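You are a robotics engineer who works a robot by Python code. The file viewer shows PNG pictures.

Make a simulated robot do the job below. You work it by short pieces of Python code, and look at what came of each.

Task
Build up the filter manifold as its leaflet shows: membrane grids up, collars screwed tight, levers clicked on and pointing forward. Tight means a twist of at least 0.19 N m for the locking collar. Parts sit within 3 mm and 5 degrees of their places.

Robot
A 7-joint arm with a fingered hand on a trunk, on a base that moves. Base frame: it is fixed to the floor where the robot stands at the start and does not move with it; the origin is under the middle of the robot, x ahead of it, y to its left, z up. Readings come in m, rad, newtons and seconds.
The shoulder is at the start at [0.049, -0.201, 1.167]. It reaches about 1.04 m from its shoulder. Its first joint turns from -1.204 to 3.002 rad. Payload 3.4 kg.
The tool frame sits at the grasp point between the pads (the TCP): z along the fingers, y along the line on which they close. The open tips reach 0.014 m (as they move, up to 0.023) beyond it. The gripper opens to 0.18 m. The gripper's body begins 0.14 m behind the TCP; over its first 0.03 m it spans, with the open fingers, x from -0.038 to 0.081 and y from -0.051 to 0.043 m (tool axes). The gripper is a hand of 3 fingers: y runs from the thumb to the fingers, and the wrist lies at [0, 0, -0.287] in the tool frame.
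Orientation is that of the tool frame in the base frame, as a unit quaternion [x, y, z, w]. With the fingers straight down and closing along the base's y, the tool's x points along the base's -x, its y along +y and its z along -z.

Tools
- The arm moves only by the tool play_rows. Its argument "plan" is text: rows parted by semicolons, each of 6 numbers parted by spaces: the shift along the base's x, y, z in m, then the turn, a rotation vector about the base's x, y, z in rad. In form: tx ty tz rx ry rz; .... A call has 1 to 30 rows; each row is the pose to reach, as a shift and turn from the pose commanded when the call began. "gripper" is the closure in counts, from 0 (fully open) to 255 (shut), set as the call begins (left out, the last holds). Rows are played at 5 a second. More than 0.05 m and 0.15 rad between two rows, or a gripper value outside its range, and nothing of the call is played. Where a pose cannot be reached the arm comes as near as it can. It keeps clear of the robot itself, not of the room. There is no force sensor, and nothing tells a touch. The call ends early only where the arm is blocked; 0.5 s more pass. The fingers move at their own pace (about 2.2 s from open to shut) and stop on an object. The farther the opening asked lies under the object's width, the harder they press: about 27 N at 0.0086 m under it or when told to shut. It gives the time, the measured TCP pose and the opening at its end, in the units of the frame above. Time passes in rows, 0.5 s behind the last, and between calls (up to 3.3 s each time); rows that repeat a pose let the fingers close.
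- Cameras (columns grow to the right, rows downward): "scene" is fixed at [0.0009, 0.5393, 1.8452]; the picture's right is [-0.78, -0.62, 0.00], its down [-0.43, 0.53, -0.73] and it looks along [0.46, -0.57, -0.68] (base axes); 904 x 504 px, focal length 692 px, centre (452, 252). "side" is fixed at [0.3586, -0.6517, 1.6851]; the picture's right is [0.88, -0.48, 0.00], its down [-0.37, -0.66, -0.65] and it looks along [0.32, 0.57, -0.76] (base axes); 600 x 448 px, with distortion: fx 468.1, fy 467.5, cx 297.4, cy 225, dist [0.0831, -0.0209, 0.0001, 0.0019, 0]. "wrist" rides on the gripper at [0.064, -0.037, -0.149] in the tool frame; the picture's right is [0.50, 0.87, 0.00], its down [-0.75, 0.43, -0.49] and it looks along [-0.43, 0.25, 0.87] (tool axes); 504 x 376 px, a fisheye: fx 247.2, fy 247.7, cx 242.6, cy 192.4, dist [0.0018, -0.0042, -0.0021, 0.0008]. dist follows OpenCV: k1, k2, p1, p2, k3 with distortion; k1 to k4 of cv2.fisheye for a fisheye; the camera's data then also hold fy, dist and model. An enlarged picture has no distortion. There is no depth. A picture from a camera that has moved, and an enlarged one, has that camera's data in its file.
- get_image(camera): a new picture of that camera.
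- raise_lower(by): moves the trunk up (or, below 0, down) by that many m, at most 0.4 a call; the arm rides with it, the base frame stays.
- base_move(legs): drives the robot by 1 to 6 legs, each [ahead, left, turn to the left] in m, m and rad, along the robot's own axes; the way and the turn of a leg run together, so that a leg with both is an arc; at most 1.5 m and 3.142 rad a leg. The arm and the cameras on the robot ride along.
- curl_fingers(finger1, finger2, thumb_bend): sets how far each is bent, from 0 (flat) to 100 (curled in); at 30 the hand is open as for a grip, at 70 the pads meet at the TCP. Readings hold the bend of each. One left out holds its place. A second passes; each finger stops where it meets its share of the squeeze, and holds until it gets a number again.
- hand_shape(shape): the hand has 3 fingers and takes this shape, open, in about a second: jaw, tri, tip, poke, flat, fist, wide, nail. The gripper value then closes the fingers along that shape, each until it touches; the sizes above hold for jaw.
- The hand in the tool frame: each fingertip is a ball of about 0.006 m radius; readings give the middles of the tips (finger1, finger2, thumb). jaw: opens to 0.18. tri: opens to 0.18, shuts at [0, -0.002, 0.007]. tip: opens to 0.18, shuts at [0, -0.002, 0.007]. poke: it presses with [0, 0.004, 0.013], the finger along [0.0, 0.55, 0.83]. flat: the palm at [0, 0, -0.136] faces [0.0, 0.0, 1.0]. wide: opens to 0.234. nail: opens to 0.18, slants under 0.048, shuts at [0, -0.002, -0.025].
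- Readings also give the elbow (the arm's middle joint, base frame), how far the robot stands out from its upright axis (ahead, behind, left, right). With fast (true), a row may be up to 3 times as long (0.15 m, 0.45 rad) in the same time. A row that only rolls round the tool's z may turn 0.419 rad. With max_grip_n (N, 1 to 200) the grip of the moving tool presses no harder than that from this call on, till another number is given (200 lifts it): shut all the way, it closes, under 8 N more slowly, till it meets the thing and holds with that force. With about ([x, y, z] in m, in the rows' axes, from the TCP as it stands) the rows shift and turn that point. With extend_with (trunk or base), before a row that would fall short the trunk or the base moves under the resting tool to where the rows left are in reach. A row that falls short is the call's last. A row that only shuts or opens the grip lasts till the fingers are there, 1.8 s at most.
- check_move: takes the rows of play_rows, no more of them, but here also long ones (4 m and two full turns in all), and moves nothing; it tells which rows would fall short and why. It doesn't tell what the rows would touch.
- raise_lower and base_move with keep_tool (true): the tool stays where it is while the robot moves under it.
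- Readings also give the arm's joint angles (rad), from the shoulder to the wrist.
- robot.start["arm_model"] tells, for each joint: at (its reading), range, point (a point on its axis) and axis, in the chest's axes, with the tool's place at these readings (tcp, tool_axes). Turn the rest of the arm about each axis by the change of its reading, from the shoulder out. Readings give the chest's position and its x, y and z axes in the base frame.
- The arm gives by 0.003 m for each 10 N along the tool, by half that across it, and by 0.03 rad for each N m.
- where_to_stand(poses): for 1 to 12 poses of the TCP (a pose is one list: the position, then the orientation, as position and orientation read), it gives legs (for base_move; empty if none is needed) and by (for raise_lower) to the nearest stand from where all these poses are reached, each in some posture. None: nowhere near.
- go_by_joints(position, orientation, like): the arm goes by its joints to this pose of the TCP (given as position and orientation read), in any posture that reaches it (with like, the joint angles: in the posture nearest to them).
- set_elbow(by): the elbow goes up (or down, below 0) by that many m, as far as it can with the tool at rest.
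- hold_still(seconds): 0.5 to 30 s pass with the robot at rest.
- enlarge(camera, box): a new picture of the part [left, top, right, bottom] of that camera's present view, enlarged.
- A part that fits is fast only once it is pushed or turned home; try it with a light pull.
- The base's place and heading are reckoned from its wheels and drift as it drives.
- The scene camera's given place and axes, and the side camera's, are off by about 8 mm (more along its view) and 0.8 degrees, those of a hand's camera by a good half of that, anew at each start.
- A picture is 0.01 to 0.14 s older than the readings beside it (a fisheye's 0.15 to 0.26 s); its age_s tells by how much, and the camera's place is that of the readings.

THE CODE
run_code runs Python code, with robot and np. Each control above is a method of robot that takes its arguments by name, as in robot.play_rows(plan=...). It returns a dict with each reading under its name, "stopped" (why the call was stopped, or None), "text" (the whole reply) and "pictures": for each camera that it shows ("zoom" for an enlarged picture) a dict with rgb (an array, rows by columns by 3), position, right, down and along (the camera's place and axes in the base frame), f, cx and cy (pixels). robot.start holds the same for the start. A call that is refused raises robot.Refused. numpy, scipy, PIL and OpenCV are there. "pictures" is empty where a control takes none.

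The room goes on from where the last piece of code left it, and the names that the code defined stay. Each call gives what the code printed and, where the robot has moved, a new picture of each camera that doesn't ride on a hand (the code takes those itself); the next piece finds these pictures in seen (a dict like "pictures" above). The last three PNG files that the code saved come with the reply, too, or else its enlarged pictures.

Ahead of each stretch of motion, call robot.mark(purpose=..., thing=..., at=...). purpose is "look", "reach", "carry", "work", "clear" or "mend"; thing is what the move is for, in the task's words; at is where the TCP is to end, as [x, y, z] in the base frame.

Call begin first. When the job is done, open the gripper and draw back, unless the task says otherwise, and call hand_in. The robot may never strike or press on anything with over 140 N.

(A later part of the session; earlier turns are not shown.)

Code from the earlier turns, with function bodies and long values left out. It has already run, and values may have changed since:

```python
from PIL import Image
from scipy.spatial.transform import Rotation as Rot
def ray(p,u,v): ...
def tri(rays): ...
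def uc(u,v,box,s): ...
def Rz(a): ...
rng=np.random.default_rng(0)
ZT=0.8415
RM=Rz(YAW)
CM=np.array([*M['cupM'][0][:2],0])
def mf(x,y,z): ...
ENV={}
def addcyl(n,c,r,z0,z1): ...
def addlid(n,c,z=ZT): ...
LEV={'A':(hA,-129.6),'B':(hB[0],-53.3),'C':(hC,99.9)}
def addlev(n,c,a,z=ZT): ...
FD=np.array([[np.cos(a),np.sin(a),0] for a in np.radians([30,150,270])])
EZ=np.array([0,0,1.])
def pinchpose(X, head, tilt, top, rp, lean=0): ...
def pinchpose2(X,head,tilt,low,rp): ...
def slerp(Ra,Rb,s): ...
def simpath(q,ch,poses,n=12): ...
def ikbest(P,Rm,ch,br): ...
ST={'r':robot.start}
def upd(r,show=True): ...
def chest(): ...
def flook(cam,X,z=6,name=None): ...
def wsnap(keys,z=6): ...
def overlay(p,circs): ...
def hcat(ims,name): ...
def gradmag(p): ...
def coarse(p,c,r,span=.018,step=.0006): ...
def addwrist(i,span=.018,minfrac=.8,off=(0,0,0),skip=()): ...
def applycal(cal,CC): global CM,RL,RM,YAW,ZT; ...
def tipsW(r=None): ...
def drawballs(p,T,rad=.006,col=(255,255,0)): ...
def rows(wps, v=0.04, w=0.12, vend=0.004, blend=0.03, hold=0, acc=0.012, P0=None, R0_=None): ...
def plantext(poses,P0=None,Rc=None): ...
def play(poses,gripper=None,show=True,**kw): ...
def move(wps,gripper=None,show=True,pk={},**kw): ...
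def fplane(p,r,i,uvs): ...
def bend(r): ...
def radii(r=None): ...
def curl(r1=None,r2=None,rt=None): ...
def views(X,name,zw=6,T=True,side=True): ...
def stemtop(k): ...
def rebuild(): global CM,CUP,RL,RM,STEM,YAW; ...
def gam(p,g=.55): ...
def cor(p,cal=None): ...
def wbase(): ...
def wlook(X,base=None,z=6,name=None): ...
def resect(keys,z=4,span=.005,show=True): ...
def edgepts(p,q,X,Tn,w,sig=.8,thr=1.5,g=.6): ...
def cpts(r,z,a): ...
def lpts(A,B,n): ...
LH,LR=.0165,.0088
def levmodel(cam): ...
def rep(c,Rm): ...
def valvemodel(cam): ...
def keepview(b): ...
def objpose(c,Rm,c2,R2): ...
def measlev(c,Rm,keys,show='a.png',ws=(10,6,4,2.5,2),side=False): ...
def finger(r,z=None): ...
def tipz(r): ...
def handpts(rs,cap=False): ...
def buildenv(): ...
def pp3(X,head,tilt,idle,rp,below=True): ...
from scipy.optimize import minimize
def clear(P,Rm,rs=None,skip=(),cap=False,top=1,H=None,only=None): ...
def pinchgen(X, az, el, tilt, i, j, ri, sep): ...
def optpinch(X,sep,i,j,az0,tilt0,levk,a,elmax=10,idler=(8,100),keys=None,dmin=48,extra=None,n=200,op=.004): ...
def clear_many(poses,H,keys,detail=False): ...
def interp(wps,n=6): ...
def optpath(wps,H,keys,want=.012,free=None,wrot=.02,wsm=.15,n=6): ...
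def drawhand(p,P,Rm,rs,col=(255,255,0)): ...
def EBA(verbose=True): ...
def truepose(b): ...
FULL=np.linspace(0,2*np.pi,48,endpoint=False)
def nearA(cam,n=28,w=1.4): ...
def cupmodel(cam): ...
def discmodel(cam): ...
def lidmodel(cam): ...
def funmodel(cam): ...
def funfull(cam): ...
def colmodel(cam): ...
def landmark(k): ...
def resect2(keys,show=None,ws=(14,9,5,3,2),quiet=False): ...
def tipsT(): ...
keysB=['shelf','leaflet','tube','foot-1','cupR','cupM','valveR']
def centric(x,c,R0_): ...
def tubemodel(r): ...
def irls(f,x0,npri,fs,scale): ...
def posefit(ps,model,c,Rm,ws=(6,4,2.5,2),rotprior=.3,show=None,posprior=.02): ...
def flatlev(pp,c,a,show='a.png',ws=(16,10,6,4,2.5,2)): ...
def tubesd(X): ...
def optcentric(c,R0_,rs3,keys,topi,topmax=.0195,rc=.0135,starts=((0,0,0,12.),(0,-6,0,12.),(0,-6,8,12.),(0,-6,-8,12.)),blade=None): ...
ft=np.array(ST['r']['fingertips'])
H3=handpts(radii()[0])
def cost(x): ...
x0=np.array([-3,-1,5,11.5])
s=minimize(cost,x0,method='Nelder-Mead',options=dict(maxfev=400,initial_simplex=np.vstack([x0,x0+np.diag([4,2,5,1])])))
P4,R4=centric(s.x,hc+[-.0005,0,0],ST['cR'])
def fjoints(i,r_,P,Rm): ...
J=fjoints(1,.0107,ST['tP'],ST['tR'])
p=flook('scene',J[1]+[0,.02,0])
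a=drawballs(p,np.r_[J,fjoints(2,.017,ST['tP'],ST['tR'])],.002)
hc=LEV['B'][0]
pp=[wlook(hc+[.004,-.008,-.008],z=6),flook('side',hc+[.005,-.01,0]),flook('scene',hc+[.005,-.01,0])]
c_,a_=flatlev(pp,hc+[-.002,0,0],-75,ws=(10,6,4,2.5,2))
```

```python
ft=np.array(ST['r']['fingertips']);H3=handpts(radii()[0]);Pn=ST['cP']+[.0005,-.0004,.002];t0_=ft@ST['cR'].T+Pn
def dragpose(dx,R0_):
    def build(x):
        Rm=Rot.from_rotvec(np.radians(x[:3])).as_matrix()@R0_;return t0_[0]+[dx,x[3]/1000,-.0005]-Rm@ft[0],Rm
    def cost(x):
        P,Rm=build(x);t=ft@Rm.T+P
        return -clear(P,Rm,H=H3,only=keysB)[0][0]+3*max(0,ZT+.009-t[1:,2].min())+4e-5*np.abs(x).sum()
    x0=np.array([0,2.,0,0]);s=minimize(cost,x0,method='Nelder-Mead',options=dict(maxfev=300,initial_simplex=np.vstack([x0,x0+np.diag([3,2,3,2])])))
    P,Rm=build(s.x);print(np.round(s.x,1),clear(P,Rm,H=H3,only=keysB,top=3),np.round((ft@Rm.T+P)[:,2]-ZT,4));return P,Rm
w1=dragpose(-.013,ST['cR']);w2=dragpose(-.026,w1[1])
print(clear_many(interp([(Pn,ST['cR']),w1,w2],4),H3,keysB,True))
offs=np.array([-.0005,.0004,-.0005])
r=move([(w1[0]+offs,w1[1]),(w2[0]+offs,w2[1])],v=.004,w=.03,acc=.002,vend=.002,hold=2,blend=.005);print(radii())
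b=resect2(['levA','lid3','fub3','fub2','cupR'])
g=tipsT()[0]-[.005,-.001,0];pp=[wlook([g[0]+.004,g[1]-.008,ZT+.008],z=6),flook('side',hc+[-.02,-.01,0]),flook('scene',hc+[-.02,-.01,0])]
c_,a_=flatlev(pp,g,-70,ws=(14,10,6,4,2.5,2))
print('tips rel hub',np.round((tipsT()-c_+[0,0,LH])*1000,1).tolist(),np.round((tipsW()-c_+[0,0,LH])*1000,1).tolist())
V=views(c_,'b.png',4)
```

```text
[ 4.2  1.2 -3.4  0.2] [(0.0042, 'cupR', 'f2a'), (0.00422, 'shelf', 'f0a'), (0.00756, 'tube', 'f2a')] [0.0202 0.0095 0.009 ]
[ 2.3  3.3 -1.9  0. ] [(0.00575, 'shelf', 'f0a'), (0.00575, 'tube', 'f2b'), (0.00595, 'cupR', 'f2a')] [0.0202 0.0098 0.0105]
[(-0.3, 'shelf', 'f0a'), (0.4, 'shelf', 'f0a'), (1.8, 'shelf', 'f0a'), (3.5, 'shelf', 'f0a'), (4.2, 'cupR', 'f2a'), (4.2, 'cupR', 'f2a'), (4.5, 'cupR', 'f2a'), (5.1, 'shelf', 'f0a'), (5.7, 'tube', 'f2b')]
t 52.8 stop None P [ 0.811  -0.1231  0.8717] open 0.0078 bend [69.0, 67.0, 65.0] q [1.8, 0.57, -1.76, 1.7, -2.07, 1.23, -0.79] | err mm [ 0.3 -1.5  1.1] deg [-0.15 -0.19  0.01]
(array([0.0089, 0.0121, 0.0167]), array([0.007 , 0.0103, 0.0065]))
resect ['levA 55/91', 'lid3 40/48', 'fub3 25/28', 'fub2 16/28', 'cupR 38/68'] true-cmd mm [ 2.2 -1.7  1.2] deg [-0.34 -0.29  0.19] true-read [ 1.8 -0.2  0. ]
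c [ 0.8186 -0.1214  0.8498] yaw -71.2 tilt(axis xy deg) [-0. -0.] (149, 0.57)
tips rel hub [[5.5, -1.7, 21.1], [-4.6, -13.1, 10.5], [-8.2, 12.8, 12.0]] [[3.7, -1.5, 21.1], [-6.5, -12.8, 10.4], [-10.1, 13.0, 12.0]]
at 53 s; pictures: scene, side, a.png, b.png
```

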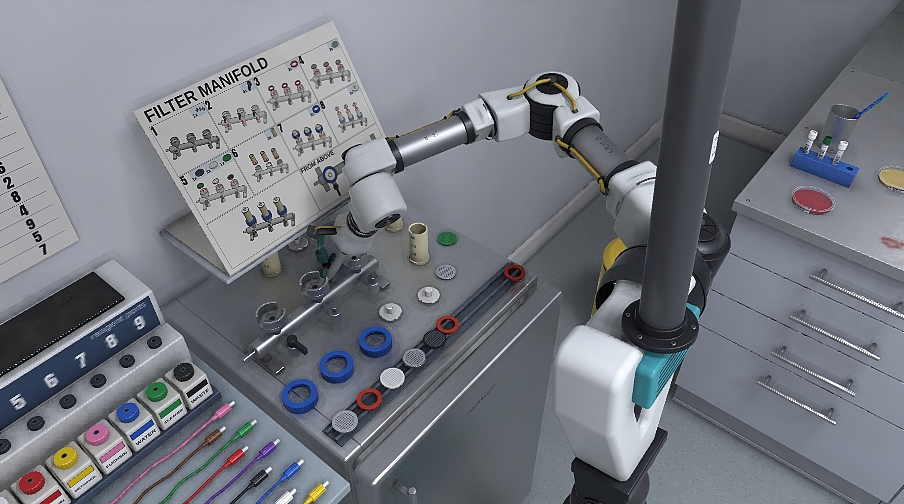

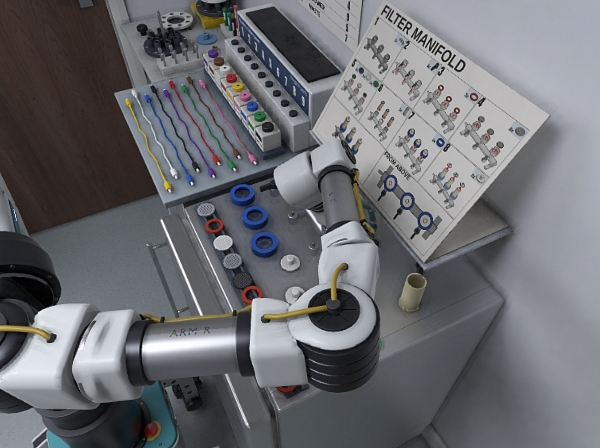

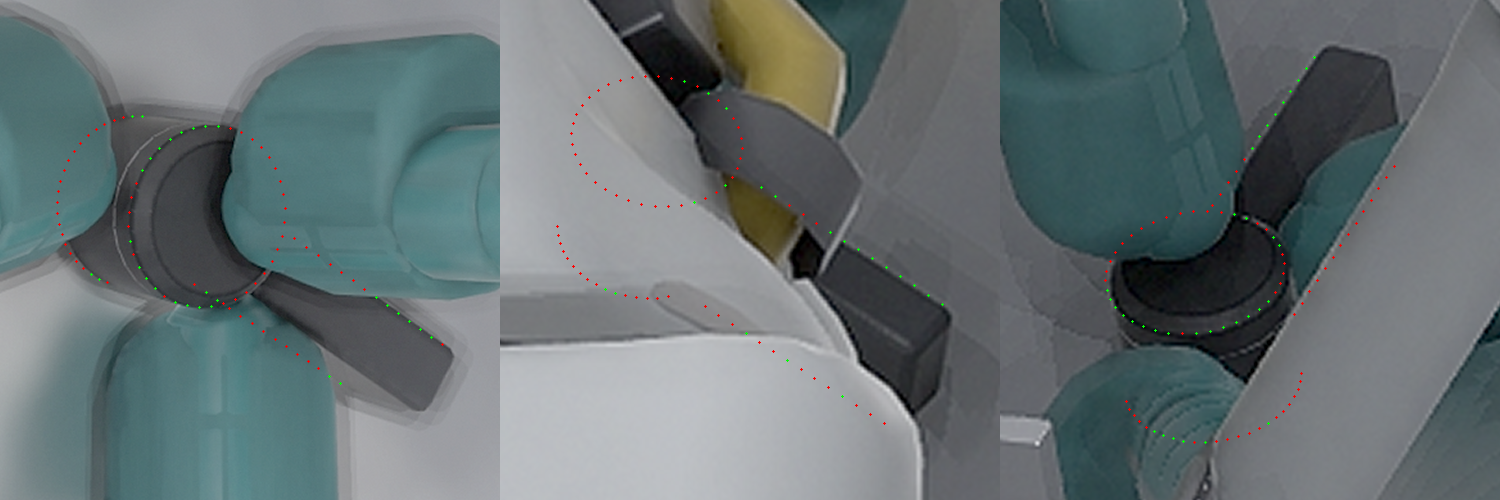

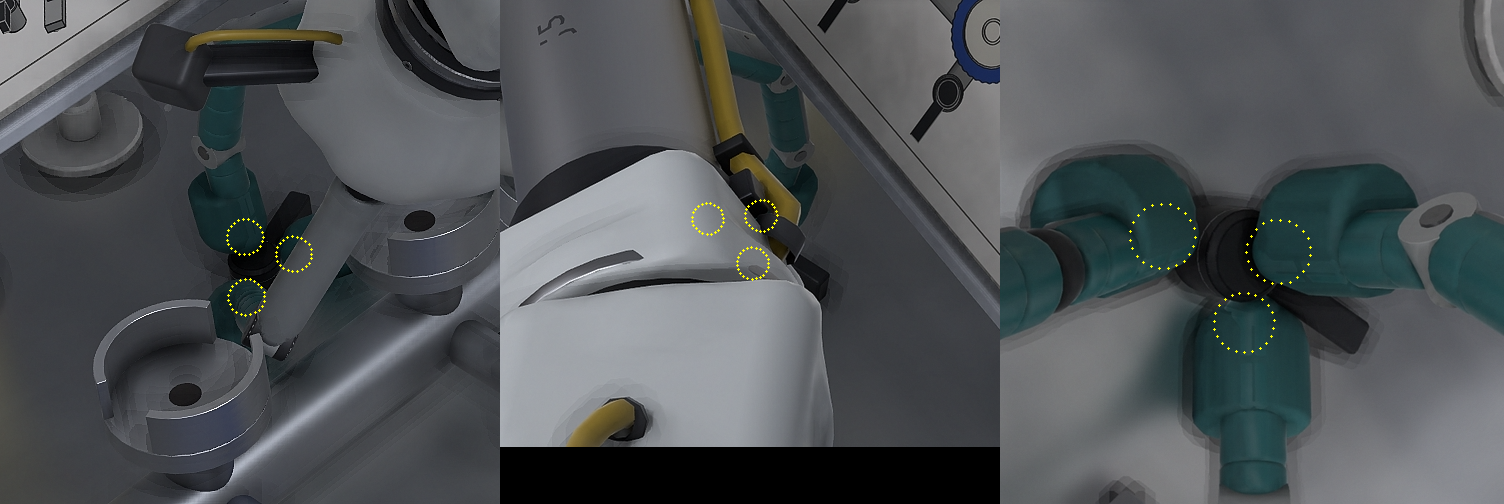

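```python
curl(.0205,.0165,None)
pp=[flook('scene',c_+[0,-.01,0])];b=resect2(['levA','lid3','fub3','fub2','cupR']);pp.append(wlook(c_+[.004,-.008,-.008],z=6))
LEV['B']=flatlev(pp,c_,a_,ws=(12,8,6,4,2.5,2));hc=LEV['B'][0];addlev('levB',*LEV['B'],ZT)
ft=np.array(ST['r']['fingertips']);H3=handpts(radii()[0])
print('tips rel hub',np.round((tipsT()-hc+[0,0,LH])*1000,1).tolist())
def cost(x):
    P,Rm=centric(x,hc+[-.0005,0,0],ST['cR']);t=ft@Rm.T+P;top=(FD[0]*.014+EZ*.008)@Rm.T+P
    return -clear(P,Rm,H=H3,only=keysB)[0][0]+3*max(0,ZT+.007-t[:,2].min())+1.0*max(0,top[2]-ZT-.0175)+1e-5*np.abs(x[:3]).sum()
x0=np.array([0,0,0,11.5]);s=minimize(cost,x0,method='Nelder-Mead',options=dict(maxfev=400,initial_simplex=np.vstack([x0,x0+np.diag([4,2,5,1])])))
P4,R4=centric(s.x,hc+[-.0005,0,0],ST['cR']);print(np.round(s.x,1),P4,ST['tP'],R4[:,2],clear(P4,R4,H=H3,only=keysB+['levB'],top=4));print(np.round((ft@R4.T+P4-[*hc[:2],ZT])*1000,1).tolist(),np.round(((FD*.014+EZ*.008)@R4.T+P4-[*hc[:2],ZT])*1000,1).tolist())
```

```text
t 54.2 stop None P [ 0.8111 -0.1208  0.8707] open 0.0187 bend [63.0, 64.0, 65.0] q [1.8, 0.57, -1.76, 1.7, -2.07, 1.23, -0.79] | err mm [0.4 0.8 0.1] deg [-0.1  -0.17 -0.12]
{'finger1': 63.8, 'finger2': 65.6} (array([0.0217, 0.0195, 0.0167]), array([0.0071, 0.0086, 0.0065]))
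resect ['levA 74/91', 'lid3 40/48', 'fub3 18/28', 'fub2 17/28', 'cupR 38/68'] true-cmd mm [0.6 0.4 0.2] deg [-0.13 -0.14 -0.15] true-read [ 0.2 -0.5  0.1]
c [ 0.8192 -0.1212  0.8499] yaw -71.8 tilt(axis xy deg) [0. 0.] (156, 0.7)
tips rel hub [[14.0, -1.4, 27.3], [-12.2, -16.5, 8.1], [-10.3, 14.7, 11.1]]
[-2.8  0.1  1.4 12.5] [ 0.8143 -0.1208  0.8689] [ 0.8113 -0.1213  0.8708] [ 0.5576 -0.044  -0.829 ] [(0.00157, 'levB', 'f2c'), (0.00339, 'cupR', 'f1a'), (0.00339, 'shelf', 'f0a'), (0.00339, 'tube', 'f2a')]
[[17.0, -0.1, 25.3], [-8.9, -16.8, 7.0], [-7.8, 14.6, 8.6]] [[11.1, 0.1, 20.3], [-6.5, -12.2, 9.0], [-6.1, 12.1, 8.1]]
at 54 s; pictures: scene, side, a.png
```

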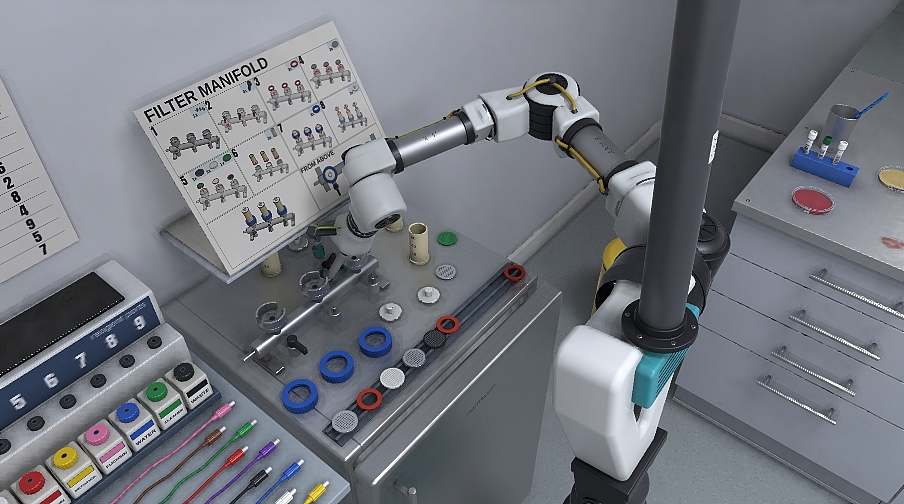

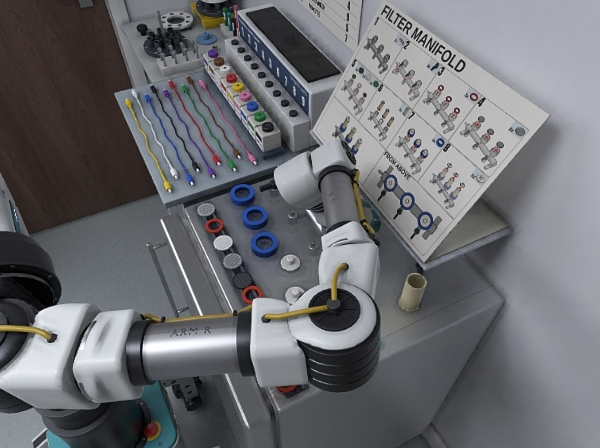

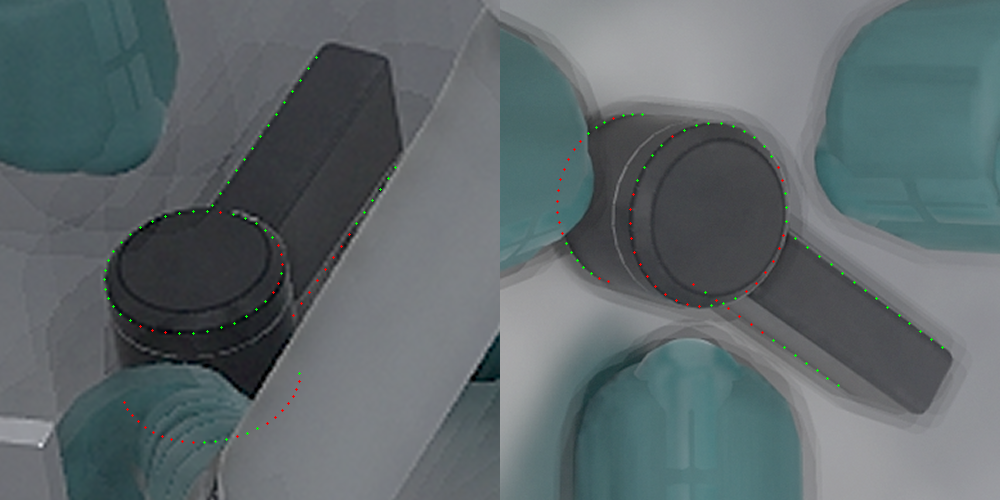

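```python
P5=P4+[.0008,0,-.0017];print(clear(P5,R4,H=H3,only=keysB,top=3))
r=move([(P5-[.0005,.0003,.0002],R4)],v=.003,w=.03,acc=.003,vend=.002)
curl(.005,.0135,.015)
b=resect2(['levA','lid3','fub3','fub2','cupR']);pp=[flook('scene',hc+[0,-.01,0]),wlook(hc+[.002,-.008,-.008],z=6)]
o=posefit(pp,levmodel,hc-[.002,0,LH],Rz(LEV['B'][1]),ws=(12,8,6,4,2.5,2),rotprior=np.array([.05,.05,.3]),posprior=np.array([.02,.02,.0005]),show='a.png');print(rep(*o[:2]),o[2])
print('tips rel hub',np.round((tipsT()-o[0])*1000,1).tolist())
V=views(hc,'b.png',4)
```

```text
[(0.00249, 'cupR', 'f1a'), (0.00275, 'tube', 'f2a'), (0.00438, 'shelf', 'f0a')]
t 55.5 stop None P [ 0.8152 -0.1193  0.8697] open 0.0178 bend [63.0, 65.0, 66.0] q [1.8, 0.54, -1.77, 1.67, -2.06, 1.24, -0.83] | err mm [0.6 1.8 2.7] deg [ 0.25  0.27 -0.31]
t 56.9 stop None P [ 0.8145 -0.1206  0.868 ] open 0.0101 bend [67.0, 66.0, 64.0] q [1.8, 0.54, -1.77, 1.67, -2.06, 1.24, -0.83] | err mm [-0.1  0.5  1. ] deg [ 0.19  0.   -0.29]
{'finger1': 70.8, 'finger2': 66.9, 'thumb_bend': 66.3} (array([0.0127, 0.016 , 0.0179]), array([0.0082, 0.0077, 0.0065]))
resect ['levA 69/91', 'lid3 35/48', 'fub3 21/28', 'fub2 17/28', 'cupR 28/68'] true-cmd mm [1.1 0.4 1.7] deg [ 0.14  0.06 -0.26] true-read [ 1.2 -0.1  0.7]
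c [ 0.8207 -0.1246  0.8495] yaw -75.3 tilt(axis xy deg) [-12.2   7.5] (122, 0.6)
tips rel hub [[10.1, 3.4, 19.5], [-8.1, -10.0, 8.6], [-8.3, 19.3, 8.4]]
at 57 s; pictures: scene, side, a.png, b.png
```

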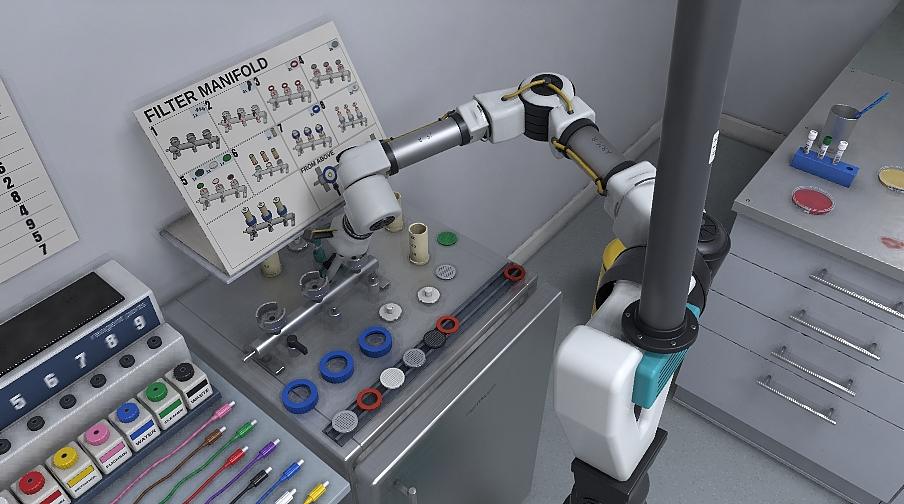

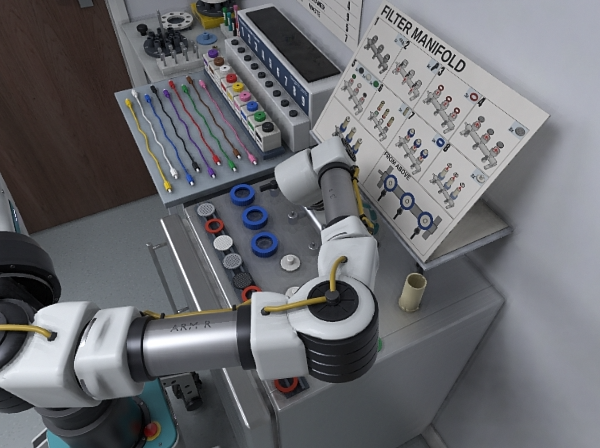

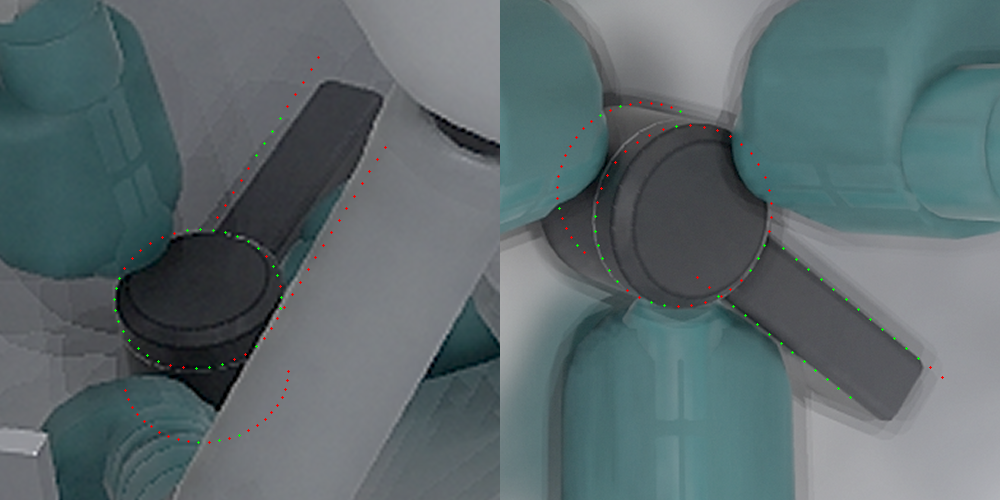

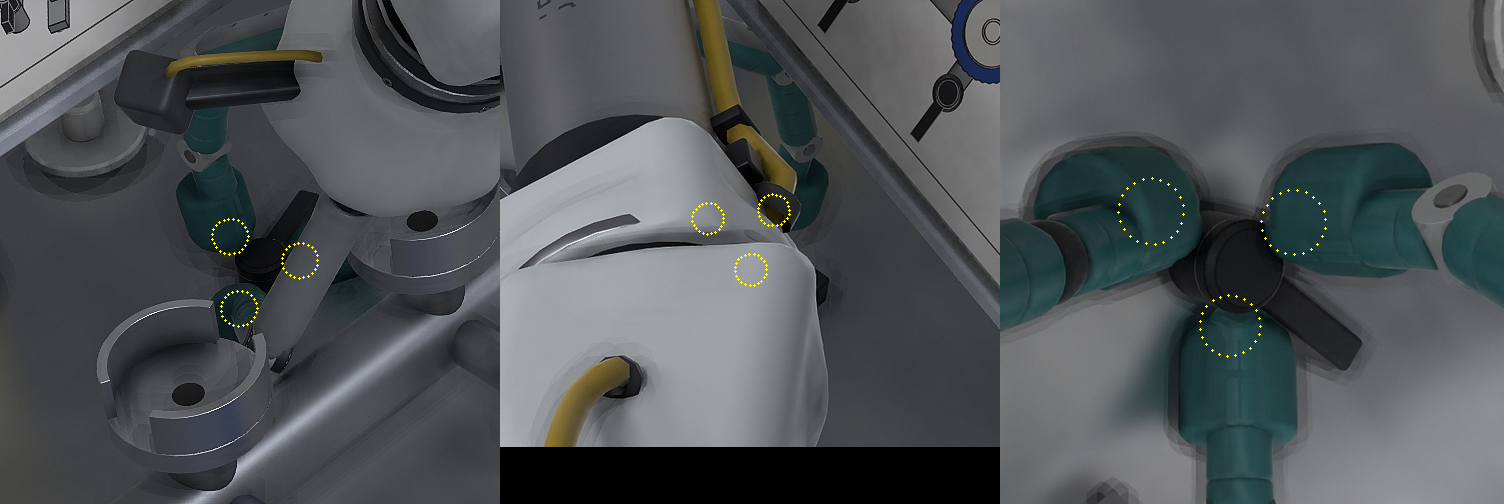

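```python
c_,a_=flatlev(pp,hc+[-.001,-.002,0],-73,ws=(10,6,4,2.5,2))
def withheld(H,pts,rads,P,Rm): return np.r_[H[0],(np.array(pts)-P)@Rm],np.r_[H[1],rads],H[2]+['held']*len(rads)
def levspheres(c,Rm): return [c+Rm@v for v in ([0,0,.008],[.015,0,.007],[.023,0,.007],[.03,0,.007])],[.0105,.007,.007,.007]
Hh=withheld(handpts(radii()[0]),*levspheres(c_-[0,0,LH],Rz(a_)),ST['tP'],ST['tR']);ENV.pop('levB')
Pn,Rn=ST['cP']+[.0005,.0003,.0008],ST['cR']
Rup=Rot.from_rotvec([0,np.radians(-4),0]).as_matrix()@Rn
wp=[(Pn,Rn),(Pn+[-.010,0,.014],Rup),(Pn+[-.028,0,.035],Rup),(np.array([.772,-.124,.935]),Rup),(np.array([.762,-.128,.968]),Rup),(np.array([.745,-.14,1.0]),Rup)]
wX=optpath(wp,Hh,keysB,wrot=.05,wsm=.12,n=8)
for p,r_ in wX: print(np.round(p,4),np.round(np.degrees(Rot.from_matrix(r_@Rn.T).as_rotvec()),1))
cl=clear_many(interp(wX,9),Hh,keysB,True);print(cl[::3],min(cl))
robot.mark(purpose='carry',thing='lever',at=[.61,-.325,.868])
first=interp(wX[:2],2)[1];rel=((c_-[0,0,LH]-ST['tP'])@ST['tR'],ST['tR'].T@Rz(a_))
r=move([(first[0]-[.0005,.0003,0],first[1])],v=.003,w=.03,acc=.002,vend=.002,hold=2);print(radii())
b=resect2(['levA','lid3','fub3','fub2','cupR']);ce,Re=ST['tP']+ST['tR']@rel[0],ST['tR']@rel[1];print('expect',rep(ce,Re))
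pp=[flook('scene',ce),wlook(ce+[.002,-.008,.008],z=6)]
o=posefit(pp,levmodel,ce,Re,ws=(12,8,6,4,2.5,2),rotprior=.1,posprior=.005,show='b.png');print(rep(*o[:2]),o[2])
```

```text
c [ 0.8179 -0.1229  0.8499] yaw -73.1 tilt(axis xy deg) [-0.  0.] (124, 0.73)
[ 0.8151 -0.1208  0.8678] [0. 0. 0.]
[ 0.8084 -0.1231  0.8836] [ 2.8 -5.2 -1.1]
[ 0.7859 -0.1211  0.9039] [ 1.8 -8.5 -1.7]
[ 0.7709 -0.121   0.9309] [  0.4 -10.3  -0.8]
[ 0.7619 -0.1206  0.9756] [  0.7 -10.   -1.6]
[ 0.745 -0.14   1.   ] [ 0. -4. -0.]
[(2.4, 'cupR', 'f1a'), (4.0, 'tube', 'f2a'), (5.0, 'tube', 'f2b'), (5.2, 'shelf', 'f0a'), (4.5, 'shelf', 'f0a'), (4.0, 'tube', 'f1b'), (3.6, 'tube', 'f2b'), (6.5, 'shelf', 'f0b'), (8.0, 'shelf', 'f0b'), (5.2, 'cupR', 'f2c'), (3.4, 'cupR', 'f2c'), (1.7, 'cupR', 'f2c'), (7.1, 'cupR', 'held'), (12.4, 'cupR', 'held'), (17.7, 'shelf', 'f0c'), (23.3, 'shelf', 'f0c')] (1.7, 'cupR', 'f2c')
t 58.6 stop None P [ 0.81   -0.1222  0.8747] open 0.0028 bend [70.0, 66.0, 67.0] q [1.81, 0.57, -1.77, 1.74, -2.12, 1.24, -0.76] | err mm [-1.2  0.  -1. ] deg [-0.04  0.13 -0.26]
(array([0.0063, 0.0165, 0.0129]), array([0.0064, 0.0072, 0.0088]))
resect ['levA 60/90', 'lid3 41/48', 'fub3 22/28', 'fub2 17/28', 'cupR 43/68'] true-cmd mm [-0.6 -0.7 -1.9] deg [-0.1   0.13 -0.25] true-read [ 0.6 -0.8 -0.8]
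expect c [ 0.8136 -0.1249  0.8551] yaw -73.6 tilt(axis xy deg) [-2.5 -1.1]
c [ 0.8115 -0.1222  0.8583] yaw -74.5 tilt(axis xy deg) [6.  3.1] (84, 0.64)
at 59 s; pictures: scene, side, a.png, b.png
```

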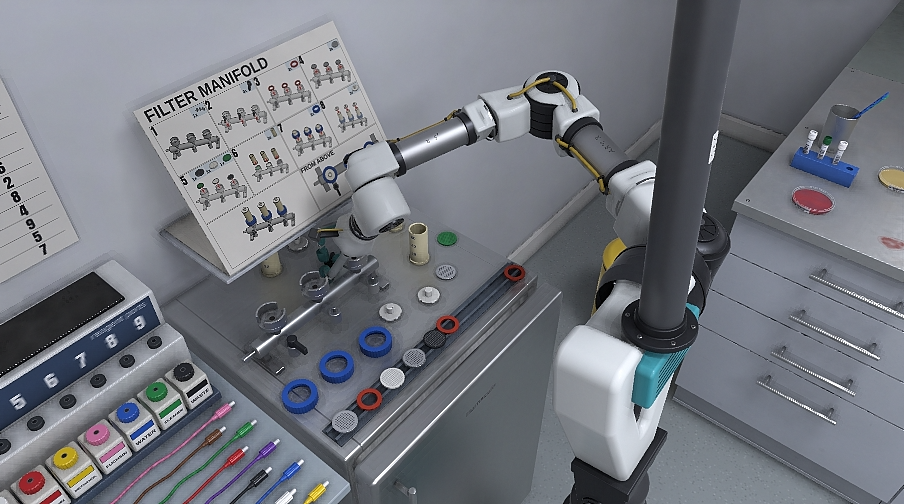

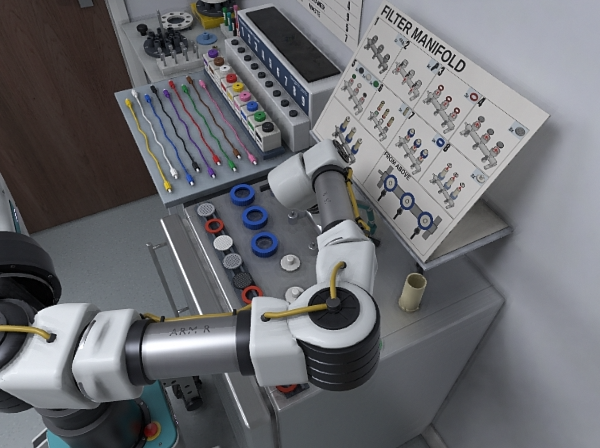

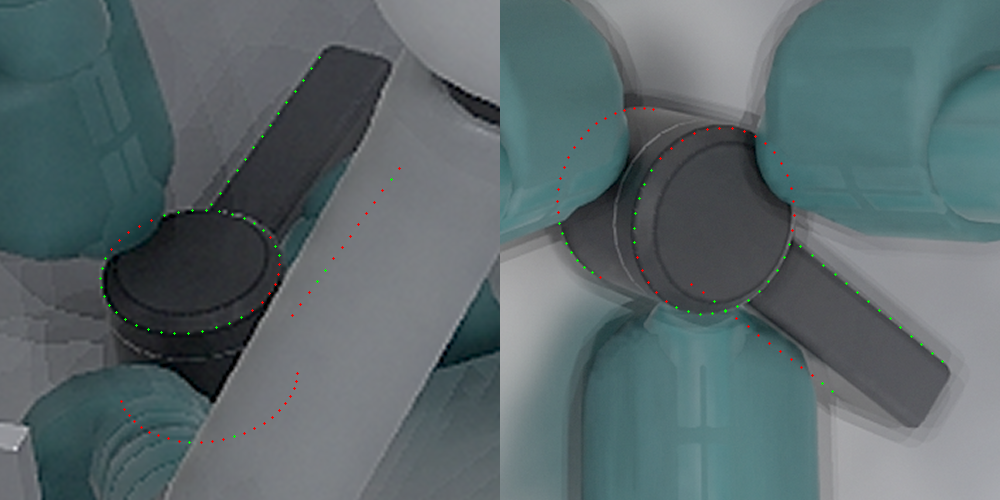

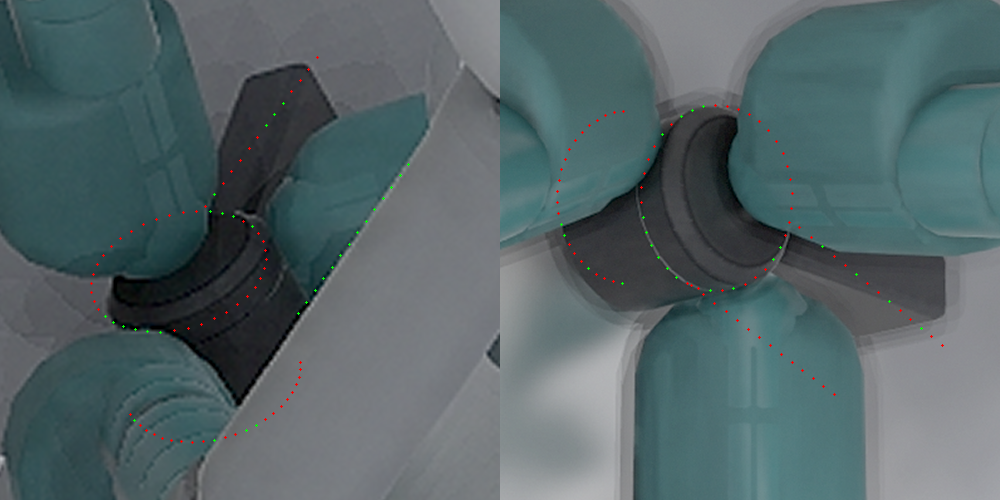

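```python
pp=[flook('scene',ce),wlook(ce+[.002,-.008,.008],z=6),flook('side',ce)]
def multifit(pp,model,c,Rm,n=40,sr=.35,sp=.004,centre=(0,0,.008),ws=(10,6,4,2.5,2),show='a.png'):
    best=[]
    for i in range(n):
        D=Rot.from_rotvec(rng.normal(size=3)*sr*[1,1,.4]).as_matrix();R2=D@Rm;c2=c+Rm@centre-R2@centre+rng.normal(size=3)*sp
        try: o=posefit(pp,model,c2,R2,ws=ws,rotprior=.3,posprior=.01)
        except Exception as e: continue
        best.append((o[2][0]*o[2][1],o))
    best.sort(key=lambda t:-t[0])
    for s_,o in best[:4]: print(round(s_),rep(*o[:2]))
    return posefit(pp,model,*best[0][1][:2],ws=(3,2),show=show)
Rg_=Rot.from_rotvec(np.radians([-12,22,0])).as_matrix()@Re
o=multifit(pp[:2],levmodel,ce+[-.003,-.002,.002],Rg_,n=40,sr=.2,sp=.002);print(rep(*o[:2]))
print('tips in lever frame',np.round((tipsT()-o[0])@o[1]*1000,1).tolist(),'lowest',min((np.r_[cpts(LR,0,FULL)[0],[[.0355,.0037,0],[.0355,-.0037,0]]]@o[1].T+o[0])[:,2])-ZT)
hcat([np.array(Image.fromarray(gam(pp[0],.55)).crop((340,120,580,360)).resize((700,700),Image.BICUBIC)),np.array(Image.fromarray(gam(pp[1],.55)).resize((700,700),Image.BICUBIC))],'b.png')
```

```text
74 c [ 0.8062 -0.1227  0.8604] yaw -73.5 tilt(axis xy deg) [27.5  4.6]
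73 c [ 0.8088 -0.1232  0.8604] yaw -71.9 tilt(axis xy deg) [20.   6.8]
65 c [ 0.8087 -0.1261  0.8566] yaw -75.1 tilt(axis xy deg) [30.   8.5]
61 c [ 0.8153 -0.126   0.8537] yaw -76.1 tilt(axis xy deg) [-0.7  5.9]
c [ 0.8062 -0.1227  0.8606] yaw -73.2 tilt(axis xy deg) [27.4  4.9]
tips in lever frame [[2.9, 5.4, 16.7], [16.4, -3.6, 4.4], [-9.0, 6.1, 5.2]] lowest 0.006457946460032393
at 59 s; pictures: a.png, b.png
```

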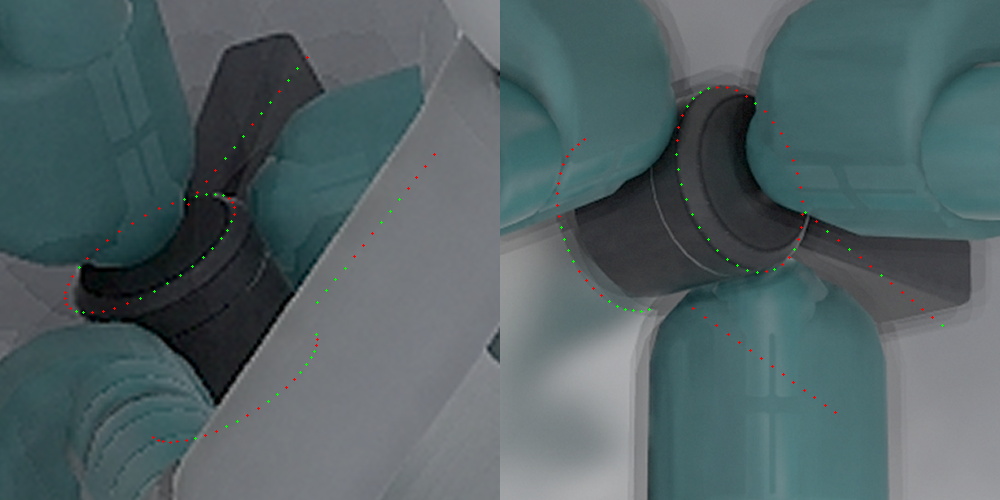

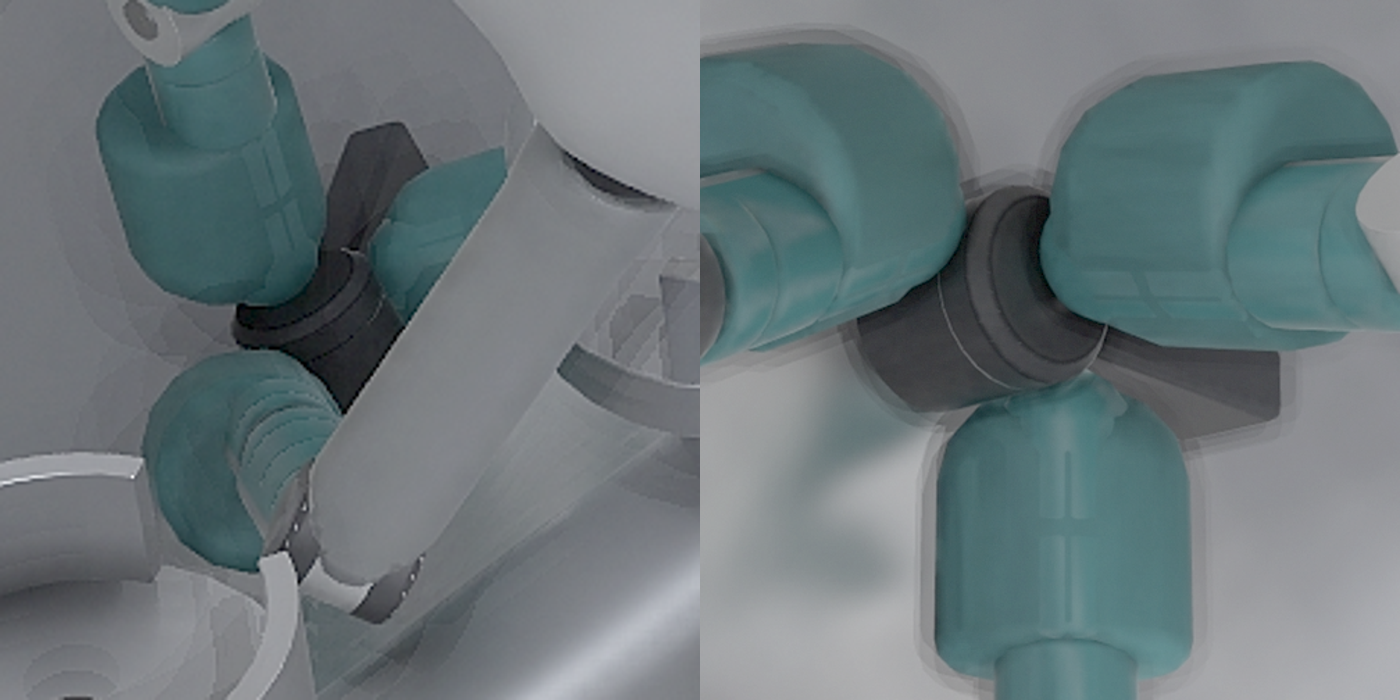

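```python
ks=700/240;kw=700/504
e=tri([ray(cor(pp[0]),*uc(380,125,(340,120),ks)),ray(cor(pp[1]),*uc(580,383,(0,0),kw))]);h=tri([ray(cor(pp[0]),*uc(292,290,(340,120),ks)),ray(cor(pp[1]),*uc(345,275,(0,0),kw))]);print(e,h,np.linalg.norm(e[0]-h[0]))
ax=o[1][:,2];xx=e[0]-h[0];xx/=np.linalg.norm(xx);xx=xx+ax*.09;xx/=np.linalg.norm(xx);ax=ax-xx*(ax@xx);ax/=np.linalg.norm(ax);R2=np.stack([xx,np.cross(ax,xx),ax],1)
o=multifit(pp[:2],levmodel,h[0]-ax*LH,R2,n=30,sr=.08,sp=.001,ws=(8,5,3,2));print(rep(*o[:2]),o[1][:,0])
print('tips in lever frame',np.round((tipsT()-o[0])@o[1]*1000,1).tolist(),'lowest',(np.r_[cpts(LR,0,FULL[::12])[0],[[.0355,.0037,0],[.0355,-.0037,0]]]@o[1].T+o[0])[:,2]-ZT)
```

```text
(array([ 0.8344, -0.1553,  0.8631]), [np.float64(0.0006357039970014721), np.float64(0.0006357039970015618)]) (array([ 0.8154, -0.1229,  0.8719]), [np.float64(0.0004605264029901581), np.float64(0.00046052640299022794)]) 0.038565691039592905
76 c [ 0.81   -0.1254  0.8561] yaw -59.7 tilt(axis xy deg) [21.2  6.9]
75 c [ 0.81   -0.1253  0.8562] yaw -59.7 tilt(axis xy deg) [21.3  6.9]
74 c [ 0.81   -0.1254  0.8561] yaw -59.7 tilt(axis xy deg) [21.2  6.8]
73 c [ 0.8101 -0.1254  0.8559] yaw -58.9 tilt(axis xy deg) [21.2  6.7]
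c [ 0.81   -0.1254  0.856 ] yaw -59.1 tilt(axis xy deg) [21.3  6.7] [ 0.5115 -0.8537 -0.098 ]
tips in lever frame [[0.8, 2.6, 19.0], [10.8, -10.4, 6.8], [-11.6, 5.1, 8.2]] lowest [0.0053 0.0028 0.007  0.0095 0.0013 0.0041]
at 59 s; pictures: a.png
```

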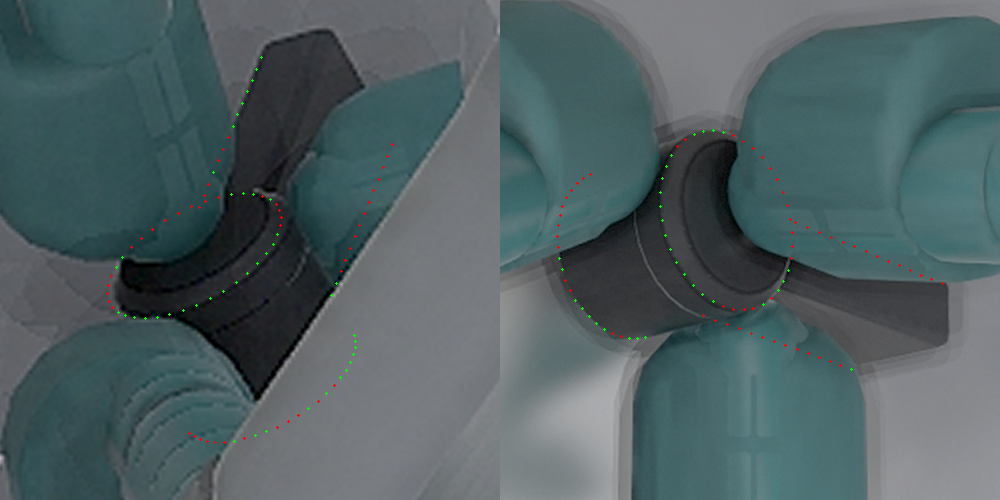

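```python
rel=((o[0]-ST['tP'])@ST['tR'],ST['tR'].T@o[1])
Hh=withheld(handpts(radii()[0]),*levspheres(o[0],o[1]),ST['tP'],ST['tR'])
wp=[(ST['cP'].copy(),ST['cR'].copy()),wX[1],wX[2],(np.array([.776,-.125,.92]),wX[3][1]),(np.array([.770,-.128,.94]),wX[3][1]),(np.array([.764,-.132,.97]),wX[4][1]),(np.array([.745,-.15,1.0]),wX[4][1])]
wX=optpath(wp,Hh,keysB,wrot=.035,wsm=.1,n=10,want=.010)
for p,r_ in wX: print(np.round(p,4),np.round(np.degrees(Rot.from_matrix(r_@Rn.T).as_rotvec()),1))
cl=clear_many(interp(wX,9),Hh,keysB,True);print(cl[::3],min(cl))
r=move([wX[1]],v=.004,w=.03,acc=.002,vend=.002,hold=2);print(radii())
b=resect2(['levA','lid3','fub3','fub2','cupR']);ce,Re=ST['tP']+ST['tR']@rel[0],ST['tR']@rel[1];print('expect',rep(ce,Re))
pp=[flook('scene',ce),wlook(ce+[.002,-.008,.008],z=6)]
o=posefit(pp,levmodel,ce,Re,ws=(8,6,4,2.5,2),rotprior=.1,posprior=.005,show='b.png');print(rep(*o[:2]),o[2])
```

```text
[ 0.8112 -0.1222  0.8757] [ 1.4 -2.6 -0.5]
[ 0.8099 -0.122   0.886 ] [ 1.3 -7.  -0.8]
[ 0.7879 -0.121   0.9068] [  0.6 -10.6  -0.5]
[ 0.7785 -0.1207  0.9203] [  0.2 -10.7  -1.8]
[ 0.7769 -0.121   0.9386] [  1.  -15.6  -2.7]
[ 0.7644 -0.1219  0.9769] [  1.5 -15.3  -4. ]
[ 0.745 -0.15   1.   ] [  0.7 -10.   -1.6]
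[(5.8, 'tube', 'f2b'), (6.2, 'tube', 'f2b'), (6.8, 'tube', 'f2b'), (6.7, 'shelf', 'f0a'), (6.7, 'shelf', 'f0a'), (6.6, 'shelf', 'f0a'), (6.9, 'tube', 'f2b'), (8.5, 'tube', 'f1b'), (9.7, 'cupR', 'f2b'), (8.5, 'cupR', 'f1b'), (8.3, 'cupR', 'f1b'), (8.1, 'cupR', 'f1b'), (7.9, 'cupR', 'f1b'), (5.7, 'cupR', 'f1c'), (5.2, 'cupR', 'f1c'), (10.6, 'cupR', 'held'), (14.9, 'cupR', 'held'), (21.6, 'shelf', 'held'), (21.9, 'shelf', 'held')] (4.5, 'cupR', 'f2c')
t 60.3 stop None P [ 0.8098 -0.1223  0.8859] open 0.0002 bend [72.0, 66.0, 66.0] q [1.82, 0.58, -1.78, 1.81, -2.21, 1.25, -0.68] | err mm [-0.1 -0.3 -0.1] deg [ 0.07 -0.05  0.15]
(array([0.0007, 0.0138, 0.0144]), array([0.0052, 0.0084, 0.0068]))
resect ['levA 67/90', 'lid3 27/48', 'fub3 24/28', 'fub2 16/28', 'cupR 44/68'] true-cmd mm [ 0.7 -0.2 -0.2] deg [0.05 0.04 0.22] true-read [ 0.8  0.1 -0.2]
expect c [ 0.8114 -0.1246  0.8679] yaw -58.6 tilt(axis xy deg) [17.   6.7]
c [ 0.8152 -0.1273  0.8636] yaw -60.8 tilt(axis xy deg) [ 5.1 11.1] (62, 0.61)
at 60 s; pictures: scene, side, b.png
```

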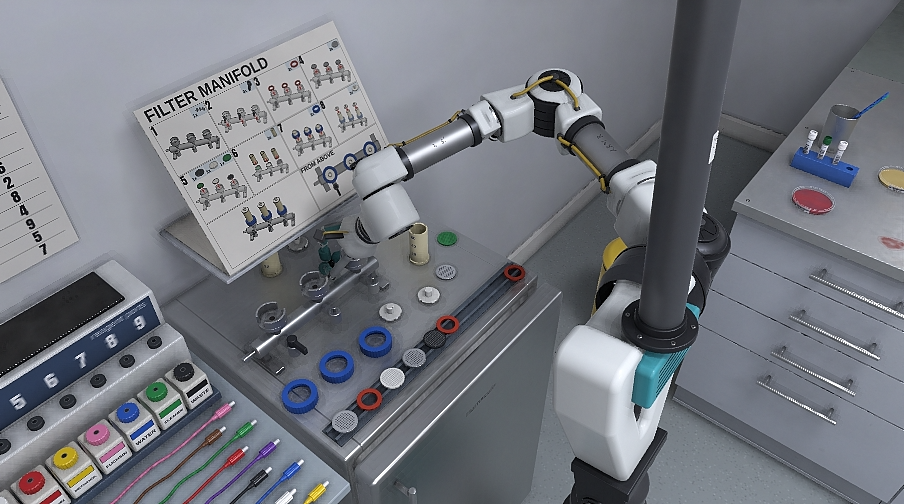

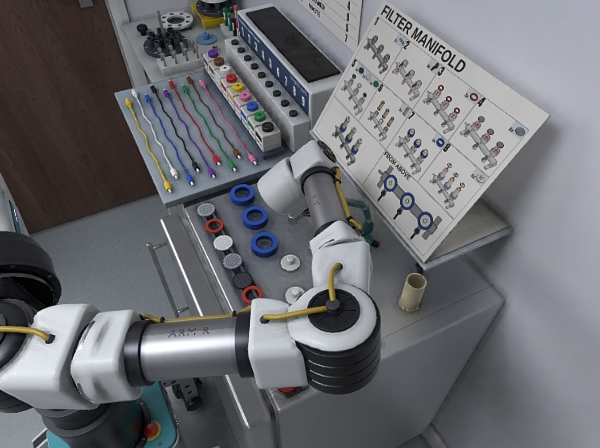

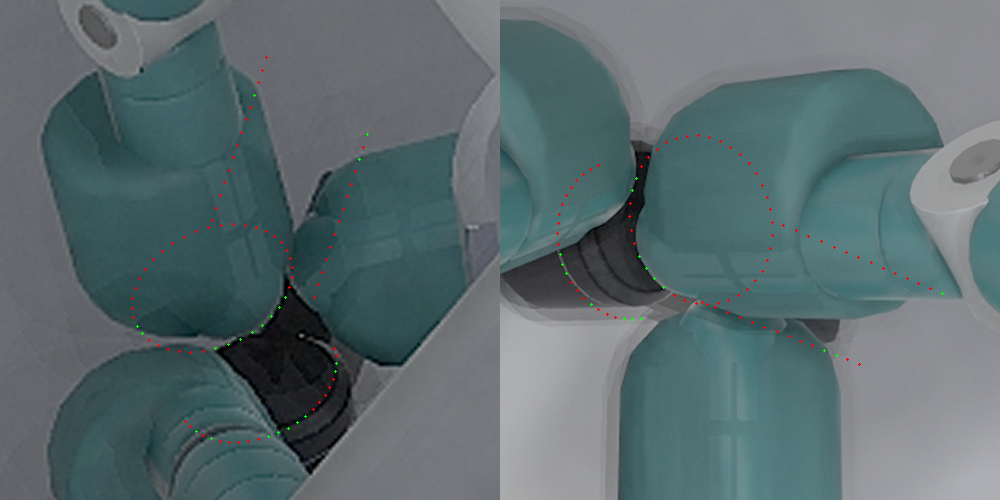

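```python
X=np.array([.812,-.128,ZT+.008]);pp=[flook('scene',X),wlook(X,z=5),flook('side',X)]
hcat([np.array(Image.fromarray(gam(pp[0],.55)).crop((340,140,580,380)).resize((600,600),Image.BICUBIC)),np.array(Image.fromarray(gam(pp[1],.55)).resize((600,600),Image.BICUBIC)),np.array(Image.fromarray(gam(pp[2],.55)).crop((200,120,400,320)).resize((600,600),Image.BICUBIC))],'b.png')
print(np.round((tipsT()-[0,0,ZT])*1000,1))
```

```text
[[ 814.5 -122.2   32.4]
 [ 810.9 -134.7   25.6]
 [ 809.8 -110.    25.7]]
at 60 s; pictures: b.png
```

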